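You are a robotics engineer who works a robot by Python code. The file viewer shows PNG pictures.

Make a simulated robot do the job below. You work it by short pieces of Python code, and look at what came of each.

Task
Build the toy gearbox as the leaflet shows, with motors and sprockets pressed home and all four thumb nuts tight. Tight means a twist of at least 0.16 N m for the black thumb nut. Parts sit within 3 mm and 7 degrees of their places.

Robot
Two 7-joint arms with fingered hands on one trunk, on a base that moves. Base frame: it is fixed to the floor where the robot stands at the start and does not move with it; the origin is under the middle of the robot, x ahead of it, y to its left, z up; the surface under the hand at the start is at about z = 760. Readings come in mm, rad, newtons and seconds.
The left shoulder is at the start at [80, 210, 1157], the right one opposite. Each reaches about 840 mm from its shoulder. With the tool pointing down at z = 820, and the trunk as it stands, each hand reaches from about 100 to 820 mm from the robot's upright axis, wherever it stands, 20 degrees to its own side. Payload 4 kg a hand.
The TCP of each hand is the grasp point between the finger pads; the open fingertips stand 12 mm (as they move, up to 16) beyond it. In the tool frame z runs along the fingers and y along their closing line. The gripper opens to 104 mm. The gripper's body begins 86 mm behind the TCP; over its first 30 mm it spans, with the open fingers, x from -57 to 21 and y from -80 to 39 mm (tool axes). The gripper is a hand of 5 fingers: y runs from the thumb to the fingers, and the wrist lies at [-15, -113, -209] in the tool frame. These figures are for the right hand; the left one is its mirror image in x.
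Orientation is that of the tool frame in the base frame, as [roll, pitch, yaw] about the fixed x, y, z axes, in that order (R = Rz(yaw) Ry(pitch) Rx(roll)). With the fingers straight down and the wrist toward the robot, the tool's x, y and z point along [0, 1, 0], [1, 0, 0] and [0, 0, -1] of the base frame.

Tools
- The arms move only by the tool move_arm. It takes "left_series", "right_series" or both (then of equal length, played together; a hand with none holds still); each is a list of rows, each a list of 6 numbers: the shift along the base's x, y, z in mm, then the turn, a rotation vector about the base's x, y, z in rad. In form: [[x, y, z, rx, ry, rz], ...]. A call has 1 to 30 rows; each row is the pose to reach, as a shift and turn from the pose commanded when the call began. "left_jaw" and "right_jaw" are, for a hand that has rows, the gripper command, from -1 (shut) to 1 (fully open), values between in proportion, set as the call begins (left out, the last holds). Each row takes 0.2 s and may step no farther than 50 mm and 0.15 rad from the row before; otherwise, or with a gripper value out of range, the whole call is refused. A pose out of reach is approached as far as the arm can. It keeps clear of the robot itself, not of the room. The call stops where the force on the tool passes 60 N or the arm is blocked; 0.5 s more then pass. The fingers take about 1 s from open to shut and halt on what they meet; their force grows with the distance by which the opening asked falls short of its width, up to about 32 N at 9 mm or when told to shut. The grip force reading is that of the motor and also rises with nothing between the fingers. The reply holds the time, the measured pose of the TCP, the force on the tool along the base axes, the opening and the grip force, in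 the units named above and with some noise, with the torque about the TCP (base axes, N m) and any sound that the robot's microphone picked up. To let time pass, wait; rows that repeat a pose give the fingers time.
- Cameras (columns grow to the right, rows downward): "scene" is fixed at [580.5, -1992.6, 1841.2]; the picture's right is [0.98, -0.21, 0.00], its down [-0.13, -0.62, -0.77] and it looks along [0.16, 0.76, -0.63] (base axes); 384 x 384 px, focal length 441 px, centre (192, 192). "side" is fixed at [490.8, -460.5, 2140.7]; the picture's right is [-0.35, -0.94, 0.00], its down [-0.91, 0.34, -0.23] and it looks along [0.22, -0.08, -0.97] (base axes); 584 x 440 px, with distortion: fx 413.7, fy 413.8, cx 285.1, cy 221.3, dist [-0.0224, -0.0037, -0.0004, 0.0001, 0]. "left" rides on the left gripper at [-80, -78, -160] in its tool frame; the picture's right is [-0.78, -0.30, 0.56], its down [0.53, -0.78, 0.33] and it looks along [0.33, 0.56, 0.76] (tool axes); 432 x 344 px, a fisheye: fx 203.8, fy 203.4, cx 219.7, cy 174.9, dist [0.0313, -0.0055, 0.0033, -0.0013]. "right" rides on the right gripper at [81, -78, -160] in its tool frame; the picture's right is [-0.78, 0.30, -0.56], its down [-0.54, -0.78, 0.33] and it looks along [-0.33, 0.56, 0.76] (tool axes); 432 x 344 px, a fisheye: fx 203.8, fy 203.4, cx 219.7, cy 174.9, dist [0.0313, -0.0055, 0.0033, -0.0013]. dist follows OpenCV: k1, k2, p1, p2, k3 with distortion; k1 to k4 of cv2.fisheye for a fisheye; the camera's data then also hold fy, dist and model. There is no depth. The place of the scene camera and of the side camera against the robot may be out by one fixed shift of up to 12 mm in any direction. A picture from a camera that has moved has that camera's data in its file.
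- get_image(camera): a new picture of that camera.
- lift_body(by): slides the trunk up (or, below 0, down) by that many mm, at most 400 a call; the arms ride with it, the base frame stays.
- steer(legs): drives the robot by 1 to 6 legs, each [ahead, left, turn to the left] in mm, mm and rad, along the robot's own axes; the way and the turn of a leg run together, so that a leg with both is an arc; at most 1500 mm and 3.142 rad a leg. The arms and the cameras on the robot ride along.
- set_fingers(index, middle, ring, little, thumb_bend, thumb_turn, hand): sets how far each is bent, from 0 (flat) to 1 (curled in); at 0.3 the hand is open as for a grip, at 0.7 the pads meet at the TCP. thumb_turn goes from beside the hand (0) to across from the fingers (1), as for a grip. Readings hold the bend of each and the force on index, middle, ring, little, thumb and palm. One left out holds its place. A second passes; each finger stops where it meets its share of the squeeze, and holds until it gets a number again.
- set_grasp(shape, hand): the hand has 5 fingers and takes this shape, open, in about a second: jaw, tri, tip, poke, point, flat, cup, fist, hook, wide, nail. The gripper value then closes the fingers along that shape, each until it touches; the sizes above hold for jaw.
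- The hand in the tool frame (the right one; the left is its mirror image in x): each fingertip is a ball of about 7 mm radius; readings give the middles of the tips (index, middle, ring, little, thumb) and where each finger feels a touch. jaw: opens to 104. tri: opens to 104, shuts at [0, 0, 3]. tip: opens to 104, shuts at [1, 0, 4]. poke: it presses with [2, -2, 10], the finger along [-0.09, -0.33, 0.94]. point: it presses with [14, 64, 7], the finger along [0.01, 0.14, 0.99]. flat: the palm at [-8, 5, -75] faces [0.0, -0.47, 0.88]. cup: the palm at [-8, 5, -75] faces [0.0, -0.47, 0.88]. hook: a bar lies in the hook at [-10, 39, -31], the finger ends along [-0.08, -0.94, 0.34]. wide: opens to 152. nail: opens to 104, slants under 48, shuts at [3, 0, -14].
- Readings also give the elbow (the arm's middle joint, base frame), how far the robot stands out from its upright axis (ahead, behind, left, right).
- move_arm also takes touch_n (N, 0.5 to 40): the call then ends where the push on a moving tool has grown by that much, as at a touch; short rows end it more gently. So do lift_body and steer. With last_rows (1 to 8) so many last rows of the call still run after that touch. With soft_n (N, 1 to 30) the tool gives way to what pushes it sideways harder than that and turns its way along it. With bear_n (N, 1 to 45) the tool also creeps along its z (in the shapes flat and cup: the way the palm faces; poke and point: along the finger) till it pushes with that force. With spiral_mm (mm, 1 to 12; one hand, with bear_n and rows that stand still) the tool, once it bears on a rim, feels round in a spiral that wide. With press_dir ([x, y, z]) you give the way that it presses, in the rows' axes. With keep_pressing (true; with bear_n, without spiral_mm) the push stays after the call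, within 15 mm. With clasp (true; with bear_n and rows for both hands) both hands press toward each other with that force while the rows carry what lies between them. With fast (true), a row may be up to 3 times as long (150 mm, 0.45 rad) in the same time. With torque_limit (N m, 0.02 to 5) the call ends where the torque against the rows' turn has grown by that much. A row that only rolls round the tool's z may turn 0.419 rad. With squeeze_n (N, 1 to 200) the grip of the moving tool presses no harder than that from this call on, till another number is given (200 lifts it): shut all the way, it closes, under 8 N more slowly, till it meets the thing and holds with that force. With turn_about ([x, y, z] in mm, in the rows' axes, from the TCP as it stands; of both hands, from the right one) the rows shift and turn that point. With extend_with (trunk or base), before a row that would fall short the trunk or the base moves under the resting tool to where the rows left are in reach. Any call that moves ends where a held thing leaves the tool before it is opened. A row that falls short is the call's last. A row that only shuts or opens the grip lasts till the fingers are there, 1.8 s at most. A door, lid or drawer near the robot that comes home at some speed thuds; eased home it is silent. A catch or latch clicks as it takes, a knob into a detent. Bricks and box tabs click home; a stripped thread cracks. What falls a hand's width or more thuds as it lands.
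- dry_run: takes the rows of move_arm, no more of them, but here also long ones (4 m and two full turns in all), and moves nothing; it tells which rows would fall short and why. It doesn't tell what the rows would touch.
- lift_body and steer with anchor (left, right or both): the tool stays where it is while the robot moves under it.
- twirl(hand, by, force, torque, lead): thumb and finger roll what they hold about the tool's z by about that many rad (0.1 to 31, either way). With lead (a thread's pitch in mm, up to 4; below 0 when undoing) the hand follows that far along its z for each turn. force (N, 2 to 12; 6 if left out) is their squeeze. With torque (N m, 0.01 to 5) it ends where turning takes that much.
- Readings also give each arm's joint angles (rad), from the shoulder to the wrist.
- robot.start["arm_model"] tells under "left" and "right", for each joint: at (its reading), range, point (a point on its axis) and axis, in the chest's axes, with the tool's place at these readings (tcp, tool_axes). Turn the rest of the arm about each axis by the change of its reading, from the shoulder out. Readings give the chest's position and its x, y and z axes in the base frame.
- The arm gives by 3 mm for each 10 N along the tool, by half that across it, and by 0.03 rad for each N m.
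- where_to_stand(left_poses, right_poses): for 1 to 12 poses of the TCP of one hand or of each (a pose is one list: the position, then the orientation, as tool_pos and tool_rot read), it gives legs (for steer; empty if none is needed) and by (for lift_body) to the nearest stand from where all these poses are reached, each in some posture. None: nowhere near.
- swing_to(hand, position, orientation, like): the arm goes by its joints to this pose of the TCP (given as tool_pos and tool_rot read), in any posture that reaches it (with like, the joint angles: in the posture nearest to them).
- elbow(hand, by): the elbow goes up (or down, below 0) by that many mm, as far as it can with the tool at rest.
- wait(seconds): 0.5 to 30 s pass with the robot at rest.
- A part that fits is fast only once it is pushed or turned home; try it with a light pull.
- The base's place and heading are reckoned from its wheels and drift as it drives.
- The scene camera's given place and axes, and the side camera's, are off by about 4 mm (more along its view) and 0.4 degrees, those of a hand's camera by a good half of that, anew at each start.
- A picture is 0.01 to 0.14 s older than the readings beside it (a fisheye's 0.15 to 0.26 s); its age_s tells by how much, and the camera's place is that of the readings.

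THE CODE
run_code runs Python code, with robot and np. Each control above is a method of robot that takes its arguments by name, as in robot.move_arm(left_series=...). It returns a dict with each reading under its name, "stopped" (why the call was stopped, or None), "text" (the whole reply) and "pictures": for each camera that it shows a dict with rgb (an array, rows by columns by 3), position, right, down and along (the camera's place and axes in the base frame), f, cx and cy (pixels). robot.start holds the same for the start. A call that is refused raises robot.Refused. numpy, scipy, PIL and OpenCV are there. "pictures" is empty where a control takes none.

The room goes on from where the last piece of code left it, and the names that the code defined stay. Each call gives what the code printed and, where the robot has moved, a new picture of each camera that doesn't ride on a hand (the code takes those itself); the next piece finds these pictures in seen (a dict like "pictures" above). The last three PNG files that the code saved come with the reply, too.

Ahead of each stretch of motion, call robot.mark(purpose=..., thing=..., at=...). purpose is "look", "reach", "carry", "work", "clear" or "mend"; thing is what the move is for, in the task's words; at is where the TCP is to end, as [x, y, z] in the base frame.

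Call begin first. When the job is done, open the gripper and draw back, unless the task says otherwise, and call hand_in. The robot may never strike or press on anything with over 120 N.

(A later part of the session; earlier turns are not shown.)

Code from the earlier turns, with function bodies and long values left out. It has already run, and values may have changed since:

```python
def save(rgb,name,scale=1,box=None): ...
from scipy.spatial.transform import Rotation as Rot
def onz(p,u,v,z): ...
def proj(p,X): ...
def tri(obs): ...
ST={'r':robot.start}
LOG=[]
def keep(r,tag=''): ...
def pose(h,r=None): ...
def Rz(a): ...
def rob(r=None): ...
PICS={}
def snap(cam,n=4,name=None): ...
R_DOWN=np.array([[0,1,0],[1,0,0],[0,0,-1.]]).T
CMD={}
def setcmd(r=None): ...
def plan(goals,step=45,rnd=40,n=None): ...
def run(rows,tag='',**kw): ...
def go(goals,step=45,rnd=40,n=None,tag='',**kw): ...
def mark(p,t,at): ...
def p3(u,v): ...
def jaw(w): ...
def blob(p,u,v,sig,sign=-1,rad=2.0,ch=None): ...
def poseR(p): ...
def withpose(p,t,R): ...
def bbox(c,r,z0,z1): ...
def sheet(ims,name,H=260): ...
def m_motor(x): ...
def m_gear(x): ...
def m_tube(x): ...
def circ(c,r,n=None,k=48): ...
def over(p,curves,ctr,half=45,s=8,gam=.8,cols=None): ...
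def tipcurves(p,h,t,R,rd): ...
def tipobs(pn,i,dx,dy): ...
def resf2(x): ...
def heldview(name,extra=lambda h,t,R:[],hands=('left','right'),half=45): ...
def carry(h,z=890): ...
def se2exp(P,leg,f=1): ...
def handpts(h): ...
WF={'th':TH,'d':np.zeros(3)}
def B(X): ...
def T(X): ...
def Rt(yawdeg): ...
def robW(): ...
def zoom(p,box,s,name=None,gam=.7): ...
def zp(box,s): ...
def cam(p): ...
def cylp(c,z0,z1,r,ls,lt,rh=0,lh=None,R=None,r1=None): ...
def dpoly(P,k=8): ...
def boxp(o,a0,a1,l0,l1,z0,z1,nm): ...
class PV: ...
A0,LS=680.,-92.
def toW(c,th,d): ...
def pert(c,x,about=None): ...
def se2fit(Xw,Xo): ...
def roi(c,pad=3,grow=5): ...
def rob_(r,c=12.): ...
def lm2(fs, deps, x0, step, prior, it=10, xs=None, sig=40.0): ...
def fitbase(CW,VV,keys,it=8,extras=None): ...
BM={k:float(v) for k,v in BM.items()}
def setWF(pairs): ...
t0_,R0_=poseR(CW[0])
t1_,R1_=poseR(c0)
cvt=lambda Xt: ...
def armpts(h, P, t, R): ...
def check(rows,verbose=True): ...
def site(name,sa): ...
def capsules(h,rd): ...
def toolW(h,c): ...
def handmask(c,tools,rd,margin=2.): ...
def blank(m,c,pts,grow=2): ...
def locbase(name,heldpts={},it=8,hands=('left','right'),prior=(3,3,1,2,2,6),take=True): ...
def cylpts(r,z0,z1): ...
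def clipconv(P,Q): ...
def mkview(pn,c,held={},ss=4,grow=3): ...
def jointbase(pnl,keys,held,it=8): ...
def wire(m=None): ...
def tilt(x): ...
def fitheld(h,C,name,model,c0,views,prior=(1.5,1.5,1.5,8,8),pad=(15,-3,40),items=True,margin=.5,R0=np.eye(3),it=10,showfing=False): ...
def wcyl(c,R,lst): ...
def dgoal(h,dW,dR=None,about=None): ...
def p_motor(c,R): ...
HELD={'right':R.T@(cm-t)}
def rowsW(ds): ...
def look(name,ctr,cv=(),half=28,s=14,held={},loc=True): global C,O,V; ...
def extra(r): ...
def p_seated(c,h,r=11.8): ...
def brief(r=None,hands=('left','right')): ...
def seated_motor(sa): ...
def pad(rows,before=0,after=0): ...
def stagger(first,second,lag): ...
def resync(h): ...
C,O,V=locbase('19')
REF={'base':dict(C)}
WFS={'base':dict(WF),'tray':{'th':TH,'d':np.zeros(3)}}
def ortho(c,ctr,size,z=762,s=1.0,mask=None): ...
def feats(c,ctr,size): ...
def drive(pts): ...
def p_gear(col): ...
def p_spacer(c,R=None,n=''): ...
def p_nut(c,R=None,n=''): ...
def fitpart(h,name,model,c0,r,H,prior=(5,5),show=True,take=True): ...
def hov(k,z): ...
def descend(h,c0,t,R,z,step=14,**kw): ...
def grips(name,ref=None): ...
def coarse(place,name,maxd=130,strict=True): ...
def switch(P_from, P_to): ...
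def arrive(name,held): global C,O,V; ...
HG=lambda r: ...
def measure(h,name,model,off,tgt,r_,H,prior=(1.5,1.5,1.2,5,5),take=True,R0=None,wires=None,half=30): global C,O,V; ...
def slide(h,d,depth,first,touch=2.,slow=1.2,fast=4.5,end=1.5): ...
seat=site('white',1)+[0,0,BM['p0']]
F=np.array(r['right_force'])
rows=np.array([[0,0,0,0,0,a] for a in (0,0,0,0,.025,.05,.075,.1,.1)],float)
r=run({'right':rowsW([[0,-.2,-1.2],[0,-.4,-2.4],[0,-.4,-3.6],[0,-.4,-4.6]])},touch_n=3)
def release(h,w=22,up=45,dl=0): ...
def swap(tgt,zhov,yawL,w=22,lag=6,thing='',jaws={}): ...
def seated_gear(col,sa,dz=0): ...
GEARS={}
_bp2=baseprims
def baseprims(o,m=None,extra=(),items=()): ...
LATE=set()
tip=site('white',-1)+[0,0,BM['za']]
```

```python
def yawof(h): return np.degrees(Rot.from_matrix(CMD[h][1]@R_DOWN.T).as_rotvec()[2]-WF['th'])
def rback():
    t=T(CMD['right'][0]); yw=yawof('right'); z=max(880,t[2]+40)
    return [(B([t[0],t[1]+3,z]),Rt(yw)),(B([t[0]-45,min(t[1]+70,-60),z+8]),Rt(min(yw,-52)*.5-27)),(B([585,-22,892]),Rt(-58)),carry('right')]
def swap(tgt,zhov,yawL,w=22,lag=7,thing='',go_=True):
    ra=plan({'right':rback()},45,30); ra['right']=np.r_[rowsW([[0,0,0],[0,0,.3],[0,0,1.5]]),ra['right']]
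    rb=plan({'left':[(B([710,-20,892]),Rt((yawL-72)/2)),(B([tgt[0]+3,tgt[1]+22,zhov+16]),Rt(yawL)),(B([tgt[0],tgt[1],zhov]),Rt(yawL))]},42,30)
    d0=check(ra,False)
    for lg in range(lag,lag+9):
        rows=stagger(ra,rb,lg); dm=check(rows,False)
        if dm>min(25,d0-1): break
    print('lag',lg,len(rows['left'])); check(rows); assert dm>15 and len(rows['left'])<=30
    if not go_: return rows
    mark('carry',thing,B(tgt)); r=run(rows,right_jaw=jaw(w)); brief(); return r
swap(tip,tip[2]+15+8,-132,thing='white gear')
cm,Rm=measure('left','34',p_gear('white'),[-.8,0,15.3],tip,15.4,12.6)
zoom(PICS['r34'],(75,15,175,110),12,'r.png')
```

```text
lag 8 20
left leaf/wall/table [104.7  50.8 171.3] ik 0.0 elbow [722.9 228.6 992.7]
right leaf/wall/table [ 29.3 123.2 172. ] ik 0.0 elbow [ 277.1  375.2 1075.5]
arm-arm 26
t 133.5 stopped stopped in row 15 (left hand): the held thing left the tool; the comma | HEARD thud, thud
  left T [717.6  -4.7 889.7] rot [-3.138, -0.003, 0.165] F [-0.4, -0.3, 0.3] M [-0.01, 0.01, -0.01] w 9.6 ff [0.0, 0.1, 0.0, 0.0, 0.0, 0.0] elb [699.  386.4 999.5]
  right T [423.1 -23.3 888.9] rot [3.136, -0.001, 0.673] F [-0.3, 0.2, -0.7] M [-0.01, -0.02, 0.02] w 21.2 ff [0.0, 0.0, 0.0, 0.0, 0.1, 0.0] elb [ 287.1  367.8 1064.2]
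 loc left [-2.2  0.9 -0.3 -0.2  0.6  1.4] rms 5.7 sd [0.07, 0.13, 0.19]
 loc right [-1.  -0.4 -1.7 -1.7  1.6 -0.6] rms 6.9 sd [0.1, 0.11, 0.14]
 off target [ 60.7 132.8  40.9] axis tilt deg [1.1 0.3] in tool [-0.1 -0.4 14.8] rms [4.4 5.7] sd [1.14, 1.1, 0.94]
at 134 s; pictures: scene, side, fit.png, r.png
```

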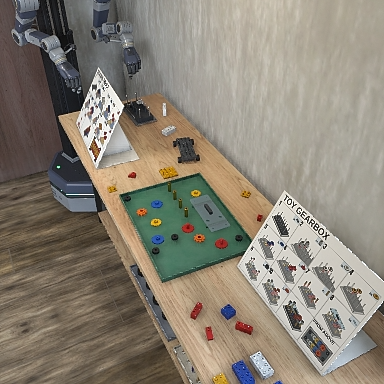

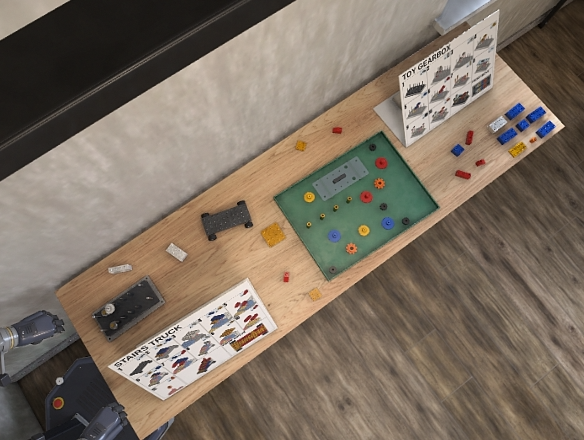

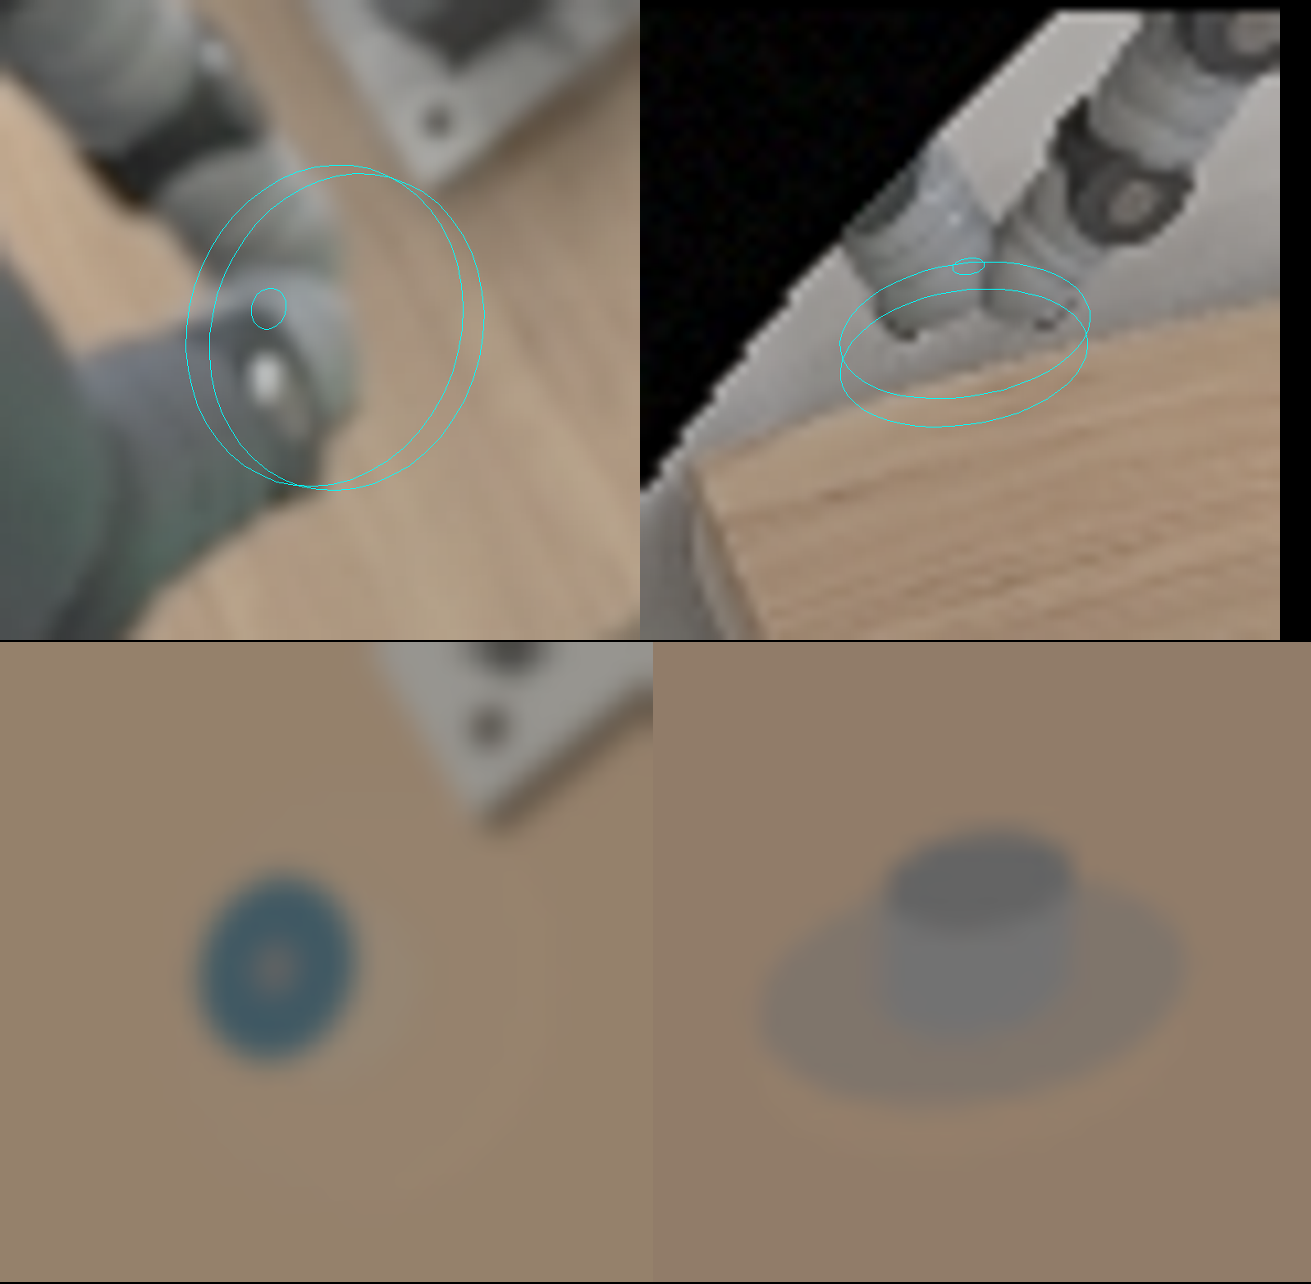

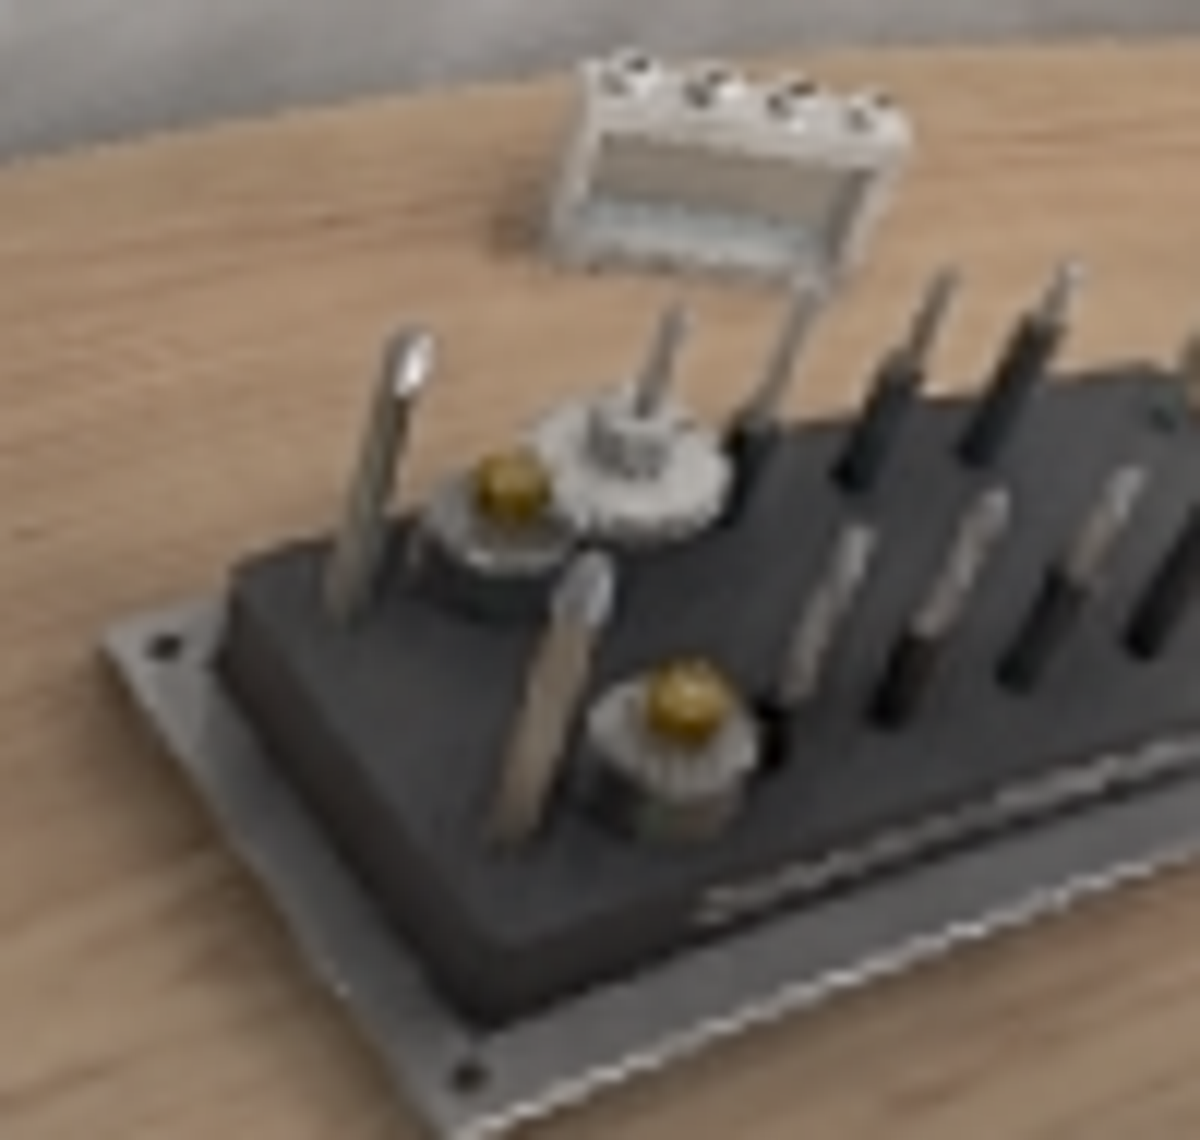

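```python
for tag,q in LOG[-8:]: print(q['time'],q['left_gripper_width'],q['left_grip_force'],q['left_finger forces'],q['left_fingertips'][0],q['left_fingertips'][4],q.get('left_touch'))
print(r['stopped'])
ps=snap('side',4,'s35'); zoom(ps,(20,330,140,440),9,'s.png')
save(255*(PICS['l34']['rgb']/255)**.7,'l.png',3); save(255*(PICS['r34']['rgb']/255)**.7,'r.png',3)
```

```text
110.6 11.2 12.3 [10.8, 0.0, 0.1, 0.0, 10.8, 0.0] [-0.9, 13.8, 3.7] [-0.4, -12.6, 3.2] [[-0.7, 13.2, 12.1], None, None, None, [0.4, -15.3, 11.4]]
116.5 11.2 12.6 [10.8, 0.0, 0.0, 0.0, 10.8, 0.1] [-0.9, 13.8, 3.7] [-0.4, -12.6, 3.2] [[-1.1, 14.1, 12.3], None, None, None, [1.7, -14.9, 11.3]]
120.1 11.2 12.2 [10.7, 0.0, 0.1, 0.0, 10.8, 0.0] [-0.9, 13.8, 3.7] [-0.4, -12.6, 3.2] [[-0.5, 14.4, 11.7], None, None, None, [1.8, -14.9, 11.3]]
123.0 11.2 11.7 [10.6, 0.0, 0.1, 0.0, 10.7, 0.0] [-0.9, 13.8, 3.7] [-0.4, -12.6, 3.2] [[-1.5, 14.2, 10.6], None, None, None, [1.0, -15.3, 11.3]]
125.8 11.2 12.4 [10.6, 0.0, 0.1, 0.1, 10.7, 0.1] [-0.9, 13.8, 3.7] [-0.4, -12.6, 3.2] [[-1.2, 13.7, 11.5], None, None, None, [2.2, -14.5, 10.2]]
128.2 11.2 12.3 [10.5, 0.0, 0.0, 0.1, 10.7, 0.1] [-0.9, 13.8, 3.7] [-0.4, -12.6, 3.2] [[-0.8, 14.3, 11.8], None, None, None, [2.1, -15.7, 10.9]]
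129.6 11.2 12.6 [10.6, 0.0, 0.0, 0.1, 10.7, 0.0] [-0.9, 13.8, 3.7] [-0.4, -12.6, 3.2] [[-1.5, 13.8, 11.9], None, None, None, [2.2, -15.1, 11.1]]
133.5 9.6 12.4 [0.0, 0.1, 0.0, 0.0, 0.0, 0.0] [-1.3, 4.9, 1.8] [0.3, -5.1, 1.6] None
stopped in row 4 (right hand): the force on the tool changed by as much as was asked; the commanded pose now lies on the row's line, as far along as the tool got
at 134 s; pictures: s.png, l.png, r.png
```

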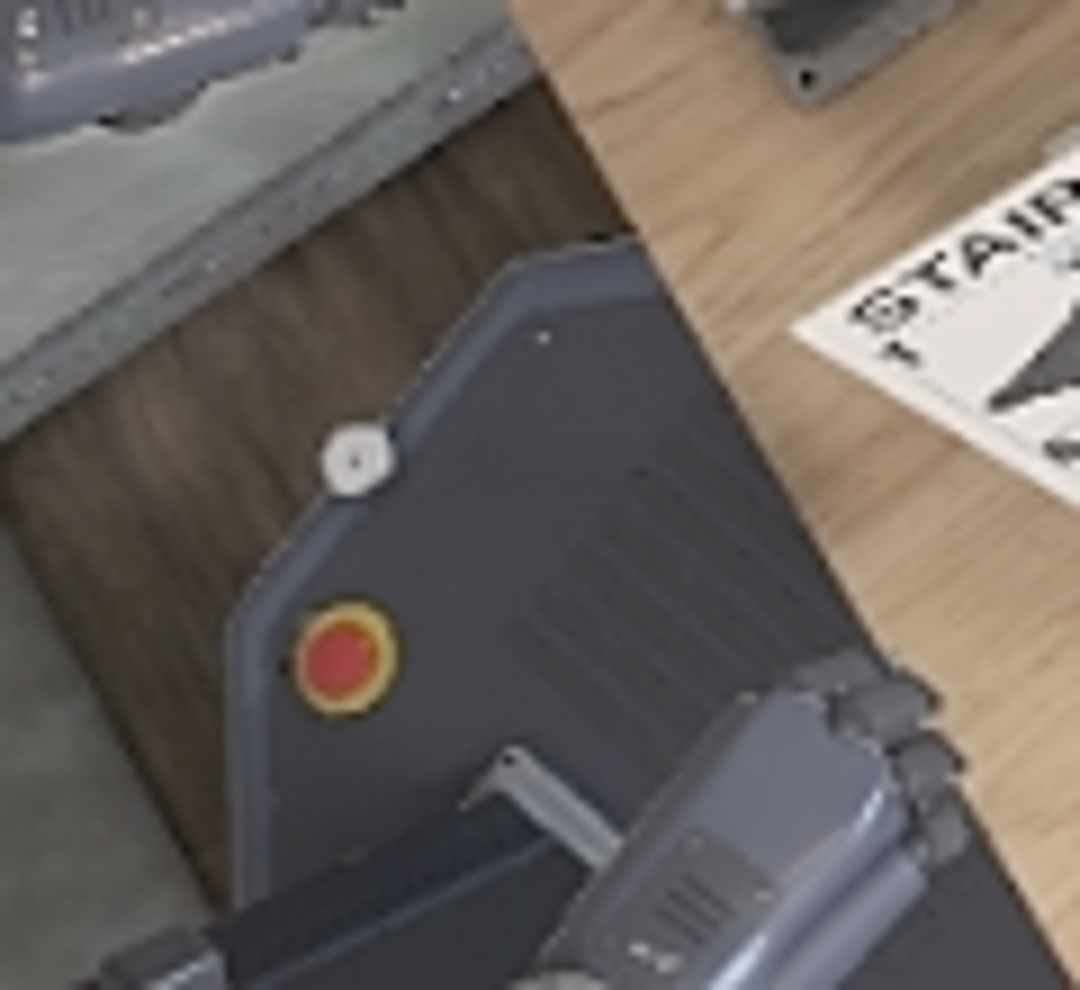

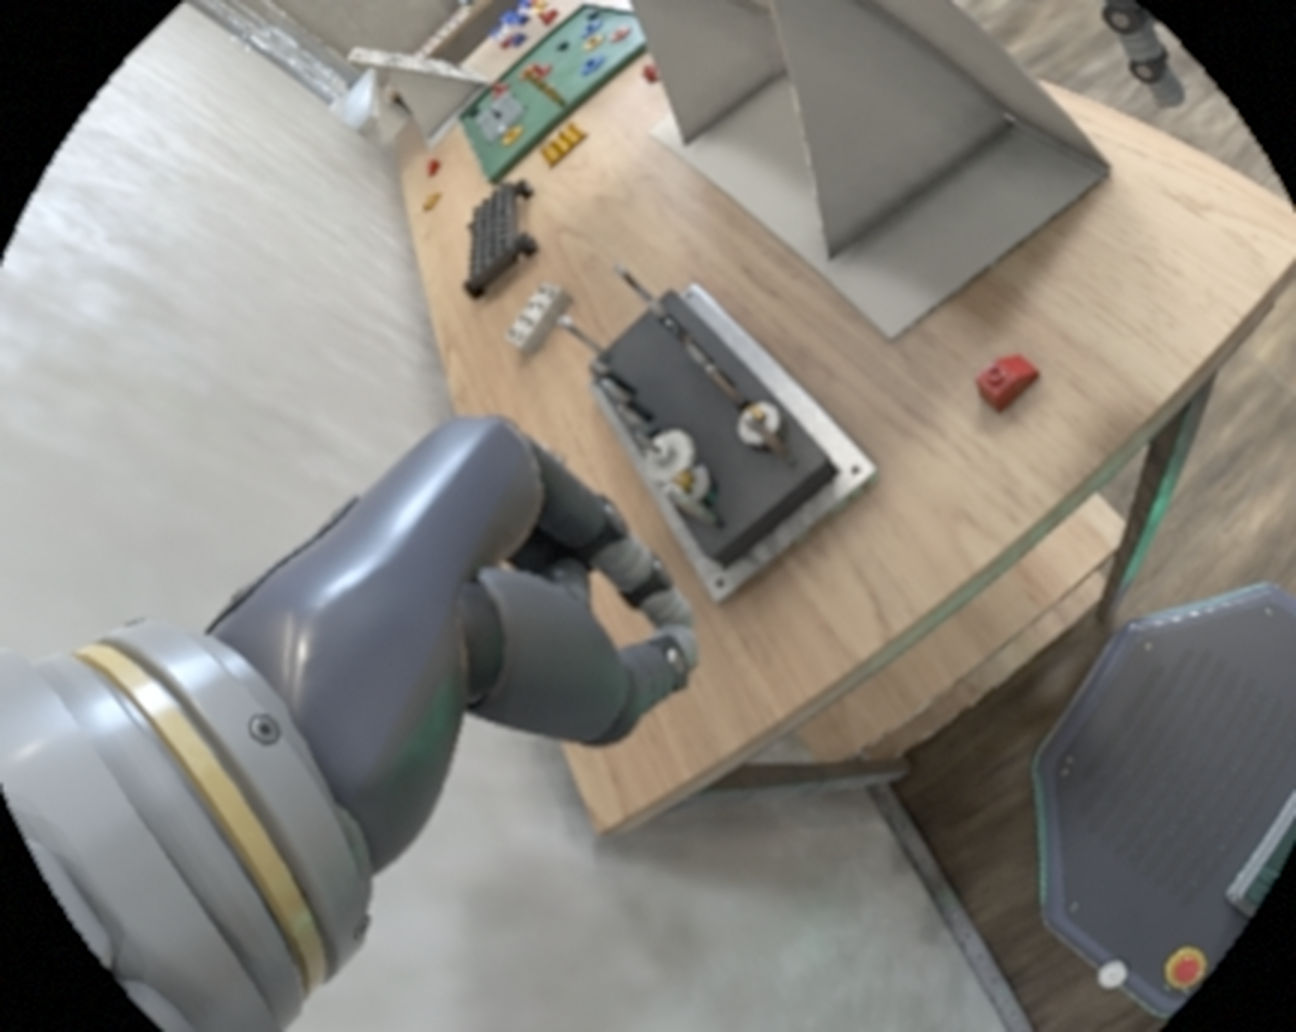

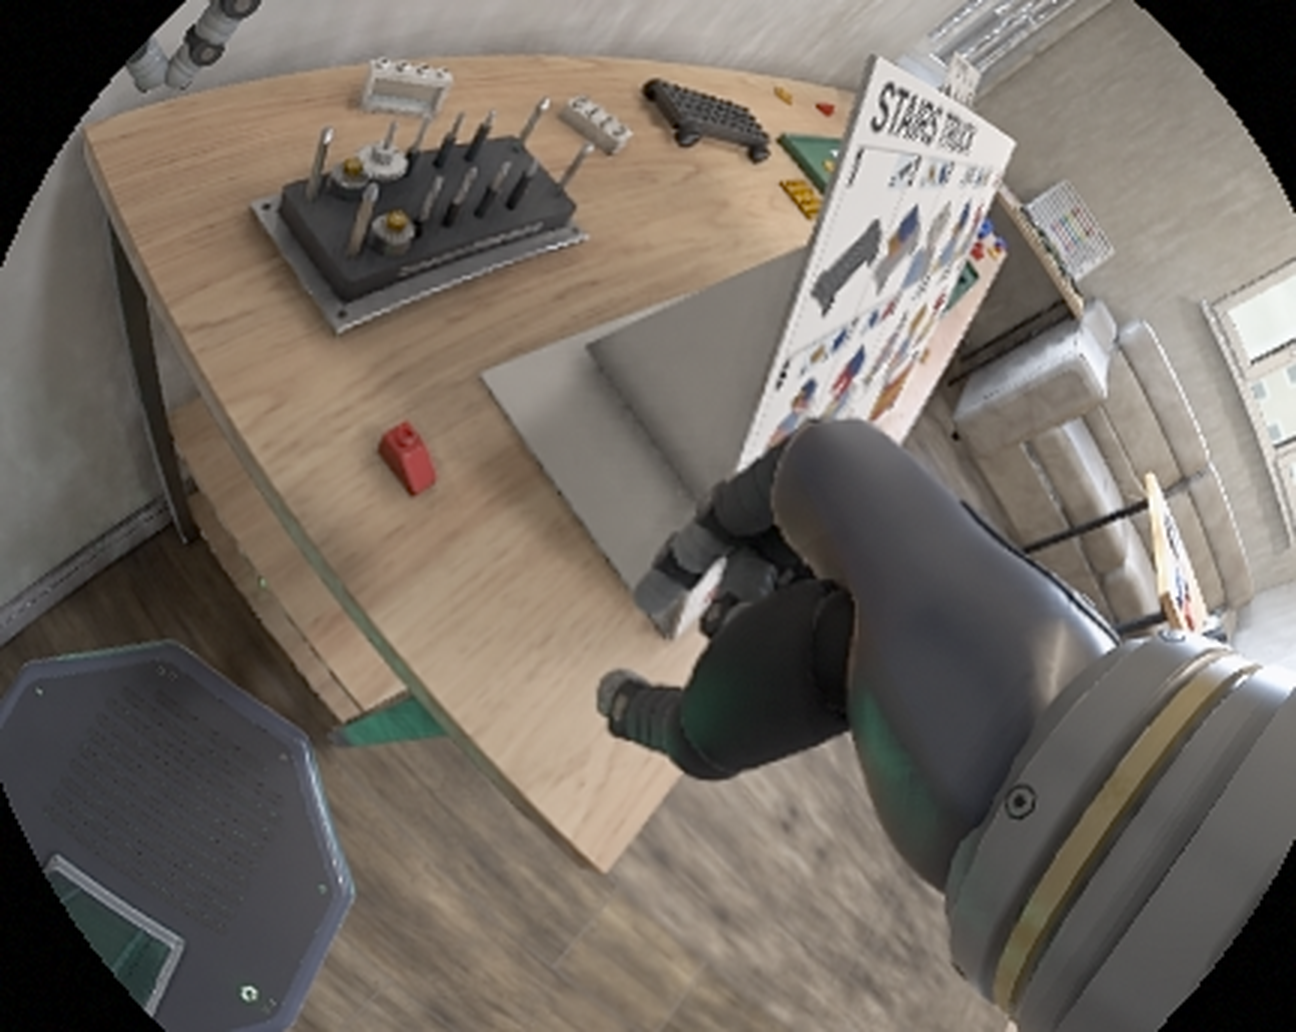

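```python
r=ST['r']; print(r['stopped']); setcmd()
cl=cam(PICS['l34']); b=blob(PICS['l34'],*p3(1112,974),3,sign=1,rad=3); e_=blob(PICS['l34'],*p3(1186,968),2.5,sign=1,ch=(1,-1,0),rad=3)
q=rob(); toR=lambda X:(np.array(X)-[q[0],q[1],0])@Rz(q[2])
for z in (0,150,200,225,250,275): print(z,'gear in robot frame',toR(onz(cl,b[0],b[1],z)),'estop',toR(onz(cl,e_[0],e_[1],z)))
# side camera, in the base-world frame
ts,Rs=poseR(PICS['s35']); Q=R0_@R1_.T; sw=withpose(PICS['s35'],Q@(ts-t1_)+t0_,Q@Rs); z9s=zp((20,330),9)
print('side sees flange screw at',onz(sw,*z9s(805,78),769),'true',[A0-47.4,LS+16.1])
clw=toW(cl,WF['th'],WF['d'])
X,e=tri([(clw,b[0],b[1]),(sw,*z9s(358,459))]); print('gear',X,e,toR(B(X)))
X2,e=tri([(clw,e_[0],e_[1]),(sw,*z9s(340,660))]); print('estop',X2,e,toR(B(X2)))
zoom(PICS['l34'],(350,305,410,344),20,'l.png',gam=1); zoom(PICS['s35'],(48,370,72,394),40,'s.png',gam=1.6)
```

```text
stopped in row 15 (left hand): the held thing left the tool; the commanded pose is now the measured one
0 gear in robot frame [-86.6 292.7   0. ] estop [-180.6  216.9    0. ]
150 gear in robot frame [-37.3 263.3 150. ] estop [-117.9  198.3  150. ]
200 gear in robot frame [-20.8 253.5 200. ] estop [-97.  192.1 200. ]
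225 gear in robot frame [-12.6 248.6 225. ] estop [-86.6 189.  225. ]
250 gear in robot frame [ -4.4 243.7 250. ] estop [-76.1 185.9 250. ]
275 gear in robot frame [  3.8 238.7 275. ] estop [-65.7 182.8 275. ]
side sees flange screw at [643.  -76.5 769. ] true [632.6, -75.9]
gear [720.4 372.2 268.2] [5.482123027071273, 5.4821230270714025] [  6.5 242.7 268.2]
estop [643.6 406.9 302. ] [4.171757611960858, 4.171757611960755] [-49.9 180.  302. ]
at 134 s; pictures: l.png, s.png
```

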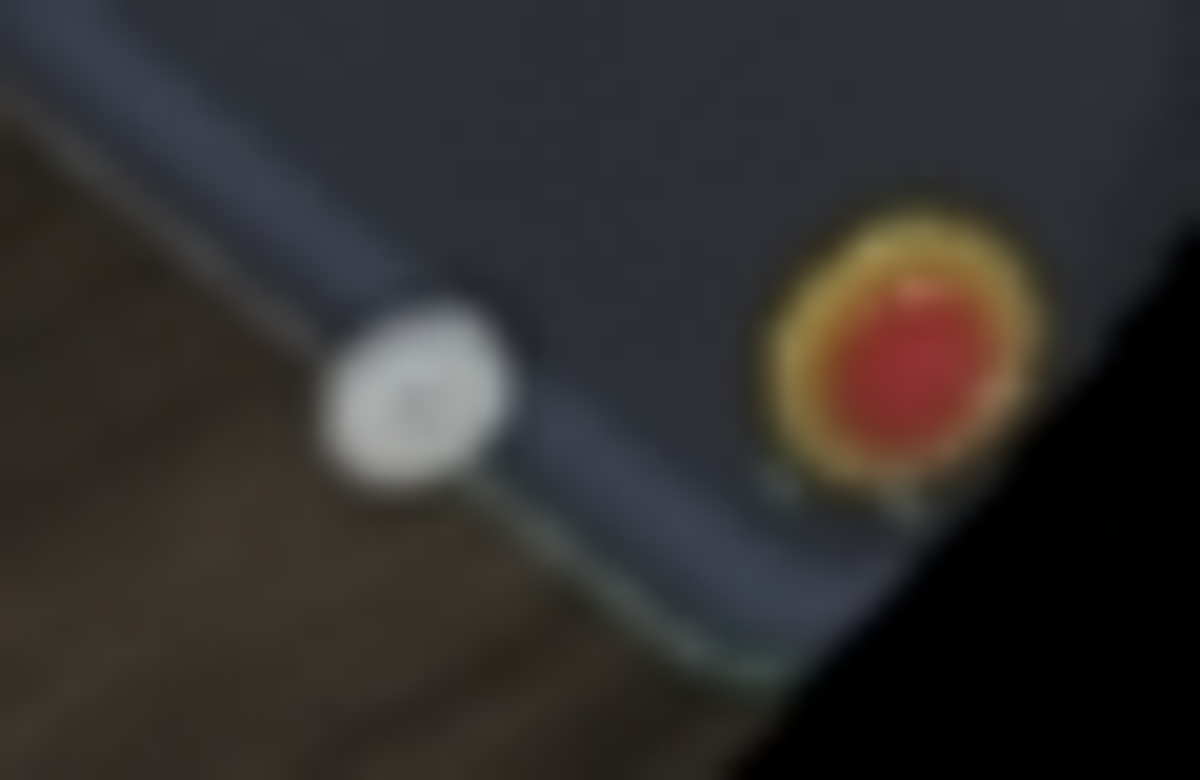

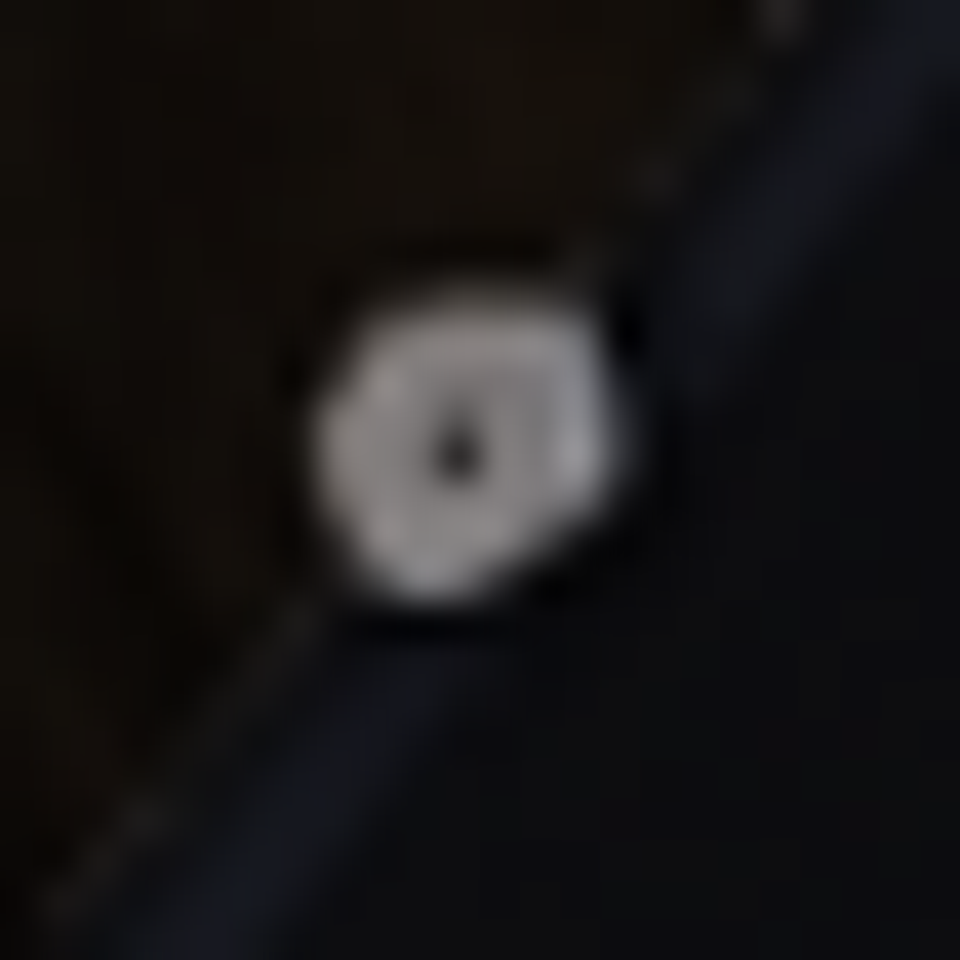

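```python
q=rob(); fromR=lambda X:np.array([q[0],q[1],0])+Rz(q[2])@np.array(X,float)
def rowto(h,t,R): return np.r_[t-CMD[h][0],Rot.from_matrix(R@CMD[h][1].T).as_rotvec()].tolist()
for z in (250,300):
  for yw in (0,-45,-90):
    d=robot.dry_run(left_series=[rowto('left',fromR([250,300,700]),Rz(q[2])@R_DOWN),rowto('left',fromR([-5,244,z]),Rz(q[2]+np.radians(yw))@R_DOWN)]); print(z,yw,d['text'].split('left fingertips')[0])
print(robot.where_to_stand(left_poses=[[*fromR([-5,244,250]),*Rot.from_matrix(Rz(q[2])@R_DOWN).as_euler('xyz')]])['text'])
```

```text
250 0 left hand would fall short: row 2 (row 2: joint 4 at its end (1 is at the shoulder); short by 272.0 mm and 0.0 rad; no clear posture reaches the last pose from here; it does with the base -71.0 mm ahead and -71.0 to the left and the trunk moved by -300.0; with extend_with the robot looks for a place from which the rows are in reach)

250 -45 left hand would fall short: row 2 (row 2: joint 4 at its end (1 is at the shoulder); short by 278.0 mm and 0.401 rad; no clear posture reaches the last pose from here; it does with the base -200.0 mm ahead and 0.0 to the left and the trunk moved by -300.0; with extend_with the robot looks for a place from which the rows are in reach)

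250 -90 left hand would fall short: row 2 (row 2: joint 4 at its end (1 is at the shoulder); short by 284.0 mm and 0.855 rad; no clear posture reaches the last pose from here; with extend_with the robot looks for a place from which the rows are in reach)

300 0 left hand would fall short: row 2 (row 2: joint 4 at its end (1 is at the shoulder); short by 223.0 mm and 0.0 rad; the last pose is in reach with the trunk moved by -300.0 mm; with extend_with the robot looks for a place from which the rows are in reach)

300 -45 left hand would fall short: row 2 (row 2: joint 4 at its end (1 is at the shoulder); short by 228.0 mm and 0.367 rad; the last pose is in reach with the trunk moved by -300.0 mm; with extend_with the robot looks for a place from which the rows are in reach)

300 -90 left hand would fall short: row 2 (row 2: joint 4 at its end (1 is at the shoulder); short by 234.0 mm and 0.768 rad; the last pose is in reach with the trunk moved by -250.0 mm; with extend_with the robot looks for a place from which the rows are in reach)

legs: [[-75.0, -75.0, 0.0]]
by: -400.0
at 134 s; pictures: scene, side
```

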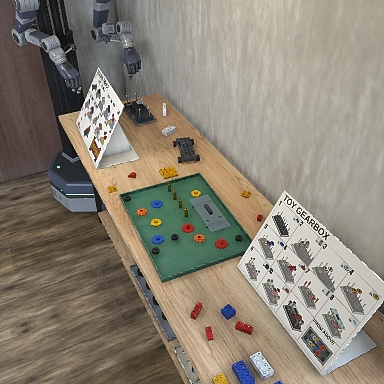

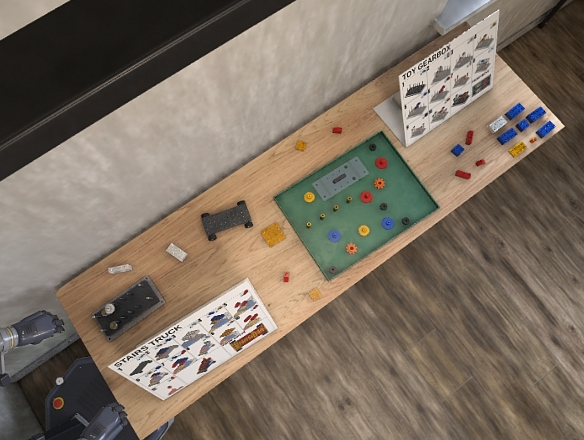

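```python
def okpose(h,t,R):
    s_=robot.dry_run(**{h+'_series':[rowto(h,t,R)]})['text'].split(h+' fingertips')[0]
    return ('is in reach with the trunk' in s_) or ('every row' in s_) or ('another posture' in s_ and 'base' not in s_), s_
for xy,yw in (((-5,244),0),((-5,244),-90),((-5,290),0),((120,150),0)):
    lo,hi=200,320
    for k in range(6):
        z=(lo+hi)/2; ok,s_=okpose('left',fromR([*xy,z]),Rz(q[2]+np.radians(yw))@R_DOWN)
        if ok: hi=z
        else: lo=z
    print(xy,yw,lo,hi)
```

```text
(-5, 244) 0 263.75 265.625
(-5, 244) -90 263.75 265.625
(-5, 290) 0 213.125 215.0
(120, 150) 0 263.75 265.625
at 134 s; pictures: scene, side
```

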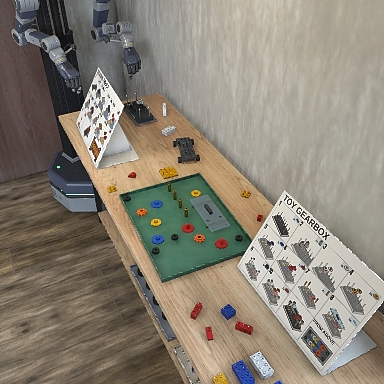

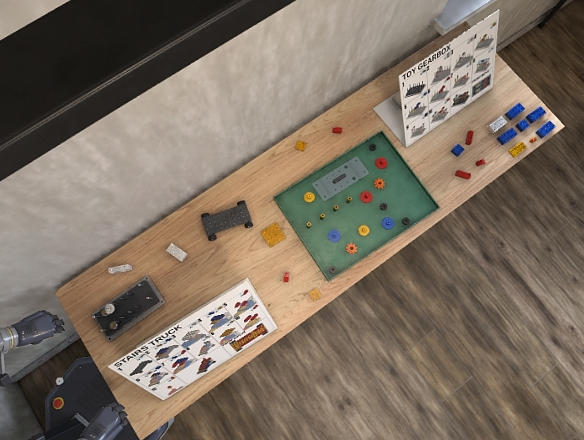

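```python
REF['base2']=None
mark('mend','white gear',carry('left')[0])
rows=plan({'left':[carry('left')],'right':[carry('right')]},40); check(rows)
r=run(rows,left_jaw=jaw(44)); brief()
C,O,V=locbase('36'); setWF([(C[h],O[h]) for h in C]); REF['base']['l36']=C['left']; REF['base']['r36']=C['right']; WFS['base']=dict(WF)
drive([(-70,60,0)])
pl=snap('left',4,'l37'); save(255*(pl['rgb']/255)**.7,'l.png',2.5)
```

```text
left leaf/wall/table [197.5  51.4 188.7] ik 0.0 elbow [ 646.4  495.1 1074.2]
right leaf/wall/table [ 50.1 387.  248.3] ik 0.0 elbow [ 288.7  376.9 1072.4]
arm-arm 131
t 136.3 stopped   
  left T [762.5  97.1 891.5] rot [-3.141, -0.002, 0.621] F [-0.1, 0.6, -0.3] M [-0.01, -0.03, -0.02] w 38.8 ff [0.0, 0.0, 0.0, 0.0, 0.0, 0.0] elb [ 648.6  497.3 1077.8]
  right T [382.2 -23.1 889.5] rot [3.139, -0.003, 0.622] F [-0.2, -0.6, -0.1] M [-0.01, 0.01, -0.02] w 21.2 ff [0.0, 0.0, 0.1, 0.0, 0.0, 0.1] elb [ 285.4  377.2 1075.9]
 loc left [-1.8 -1.   0.5 -1.8  0.2  3.9] rms 6.3 sd [0.08, 0.24, 0.23]
 loc right [ 0.   0.3 -1.  -4.   0.7 -1.2] rms 7.2 sd [0.11, 0.11, 0.13]
t 140.1 None  odo [-60.2  53.9] 2.1 w 38.8 21.2
at 140 s; pictures: scene, side, l.png
```

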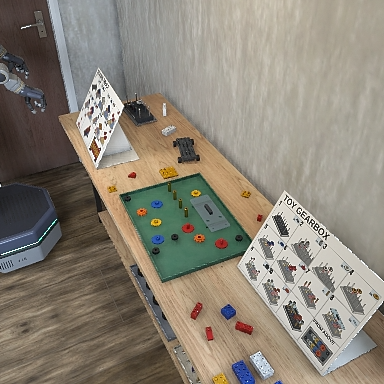

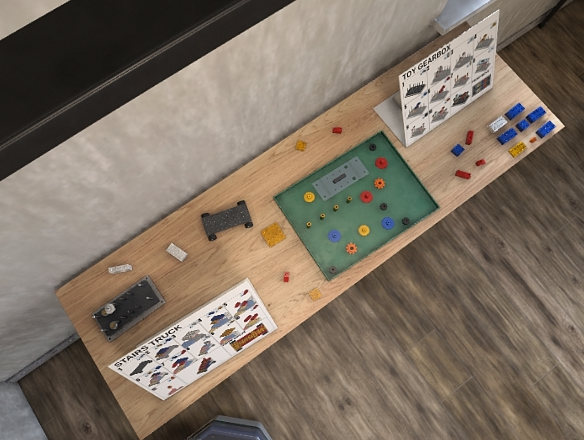

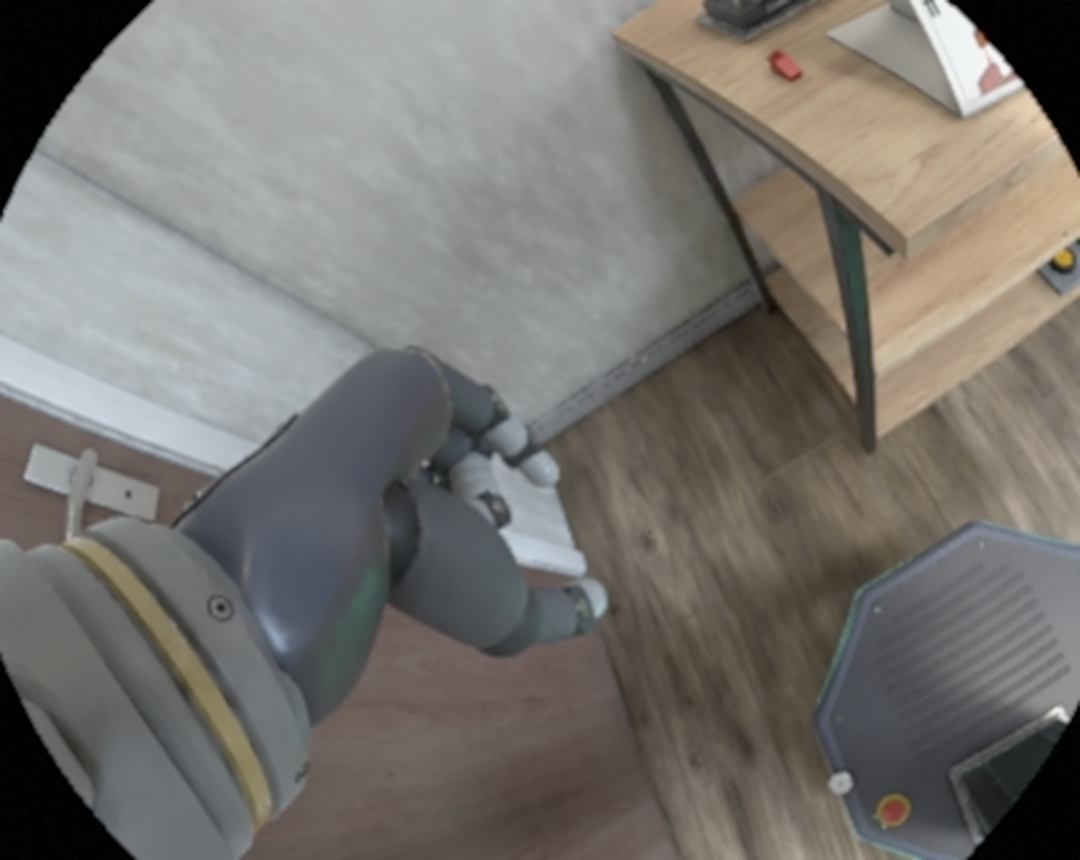

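```python
coarse('base','37',strict=False)
t,R=pose('right'); hp=handpts('right'); X=T(t+hp[:,:3]@R.T); print('right hand front at a=',(X[:,0]+hp[:,3]).max())
cr=toW(cam(PICS['r37']),WF['th'],WF['d']); 
sheet([over(cr,[np.array([[a,l,761] for l in np.linspace(-500,0,30)]) for a in (300,320)],[320,-100,761],half=100,s=4)],'fit.png',800)
```

```text
coarse 22 of 68 scale 0.9967 shift [ 6.2 21.4] dth 1.85
 robot at [-62.8  49.3] 0.3
right hand front at a= 283.55169674739915
at 140 s; pictures: fit.png
```

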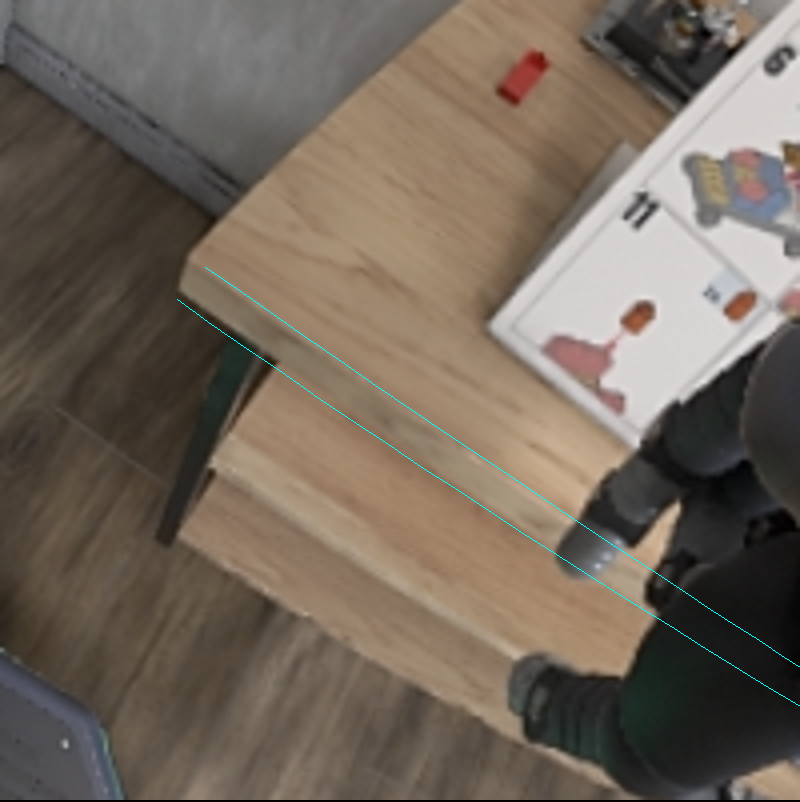

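```python
q=rob(); fromR=lambda X:np.array([q[0],q[1],0])+Rz(q[2])@np.array(X,float); toR=lambda X:(np.array(X)-[q[0],q[1],0])@Rz(q[2])
mark('mend','white gear',fromR([-5,244,265]))
r=keep(robot.lift_body(by=-340)); setcmd(); brief()
pl=snap('left',4,'l38'); c=cam(pl); u,v=proj(c,fromR([-5,244,262]))[0]; print(u,v)
RG=Rz(q[2]+np.radians(-25))@R_DOWN
rows=plan({'left':[(fromR([170,270,440]),Rz(q[2]+np.radians(-10))@R_DOWN),(fromR([0,244,325]),RG)]},40,60)
print(robot.dry_run(left_series=rows['left'].tolist())['text'][:400])
save(255*(pl['rgb']/255)**.7,'l.png',2.5)
```

```text
t 144.9 stopped   
  left T [212.  251.7 551.5] rot [-3.141, -0.003, 1.927] F [-0.2, 0.2, -0.7] M [0.0, -0.01, -0.03] w 38.8 ff [0.0, 0.1, 0.1, 0.1, 0.1, 0.0] elb [-200.5  258.4  739.1]
  right T [ 217.4 -146.   549.3] rot [3.139, -0.005, 1.926] F [-0.2, 0.3, 0.4] M [0.04, -0.01, -0.02] w 21.2 ff [0.0, 0.1, 0.0, 0.1, 0.1, 0.0] elb [-193.9 -123.4  739.6]
322.6851893986128 356.92784265634094
every row is in reach
left fingertips at the last pose, as now bent (base frame): [[-180.0, 247.0, 320.0], [-211.0, 259.0, 372.0], [-212.0, 275.0, 381.0], [-212.0, 286.0, 387.0], [-237.0, 252.0, 322.0]]
at 145 s; pictures: scene, side, l.png
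```

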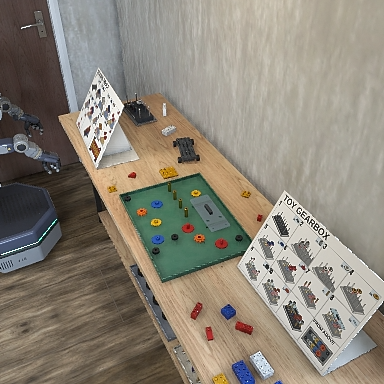

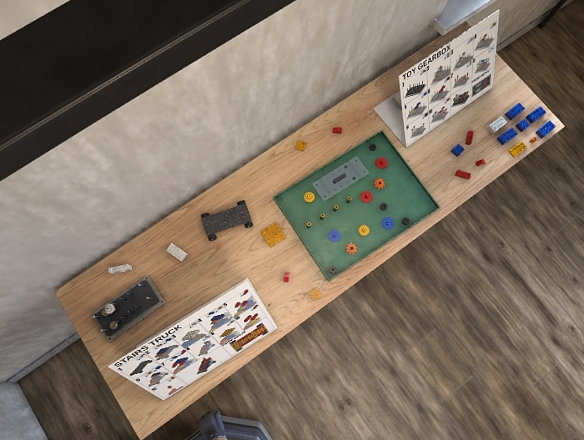

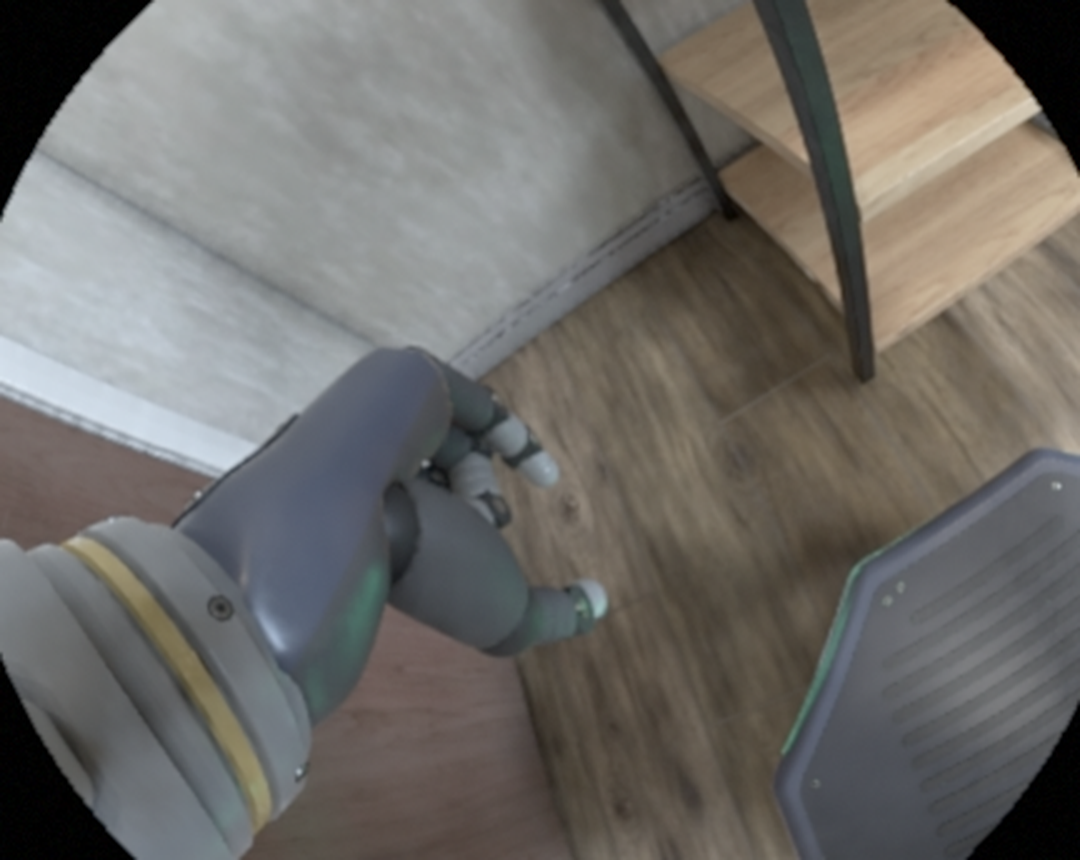

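```python
r=go({'left':[(fromR([120,262,400]),Rz(q[2]+np.radians(-14))@R_DOWN)]},step=40,left_jaw=jaw(46)); brief(hands=('left',))
p1=snap('left',4,'l39'); c1_=cam(p1)
r=go({'left':[(fromR([0,244,322]),RG)]},step=35); brief(hands=('left',))
p2=snap('left',4,'l40'); c2_=cam(p2)
sheet([over(c,[circ(fromR([-5,244,262]),16)],fromR([-5,244,262]),half=45,s=8,gam=.9) for c in (c1_,c2_)],'fit.png',720)
```

```text
t 147.5 stopped   
  left T [ 55.8 309.9 399.4] rot [3.14, 0.006, 1.672] F [0.6, -1.3, 0.4] M [0.04, -0.01, -0.01] w 42.8 ff [0.0, 0.1, 0.0, 0.1, 0.0, 0.1] elb [-231.5  401.4  846.1]
t 149.9 stopped   
  left T [-64.9 293.7 319.9] rot [3.14, -0.001, 1.483] F [0.2, -0.2, -0.8] M [-0.04, 0.01, 0.0] w 42.8 ff [0.1, 0.0, 0.0, 0.0, 0.0, 0.0] elb [-234.7  370.6  821.1]
at 150 s; pictures: scene, side, fit.png
```

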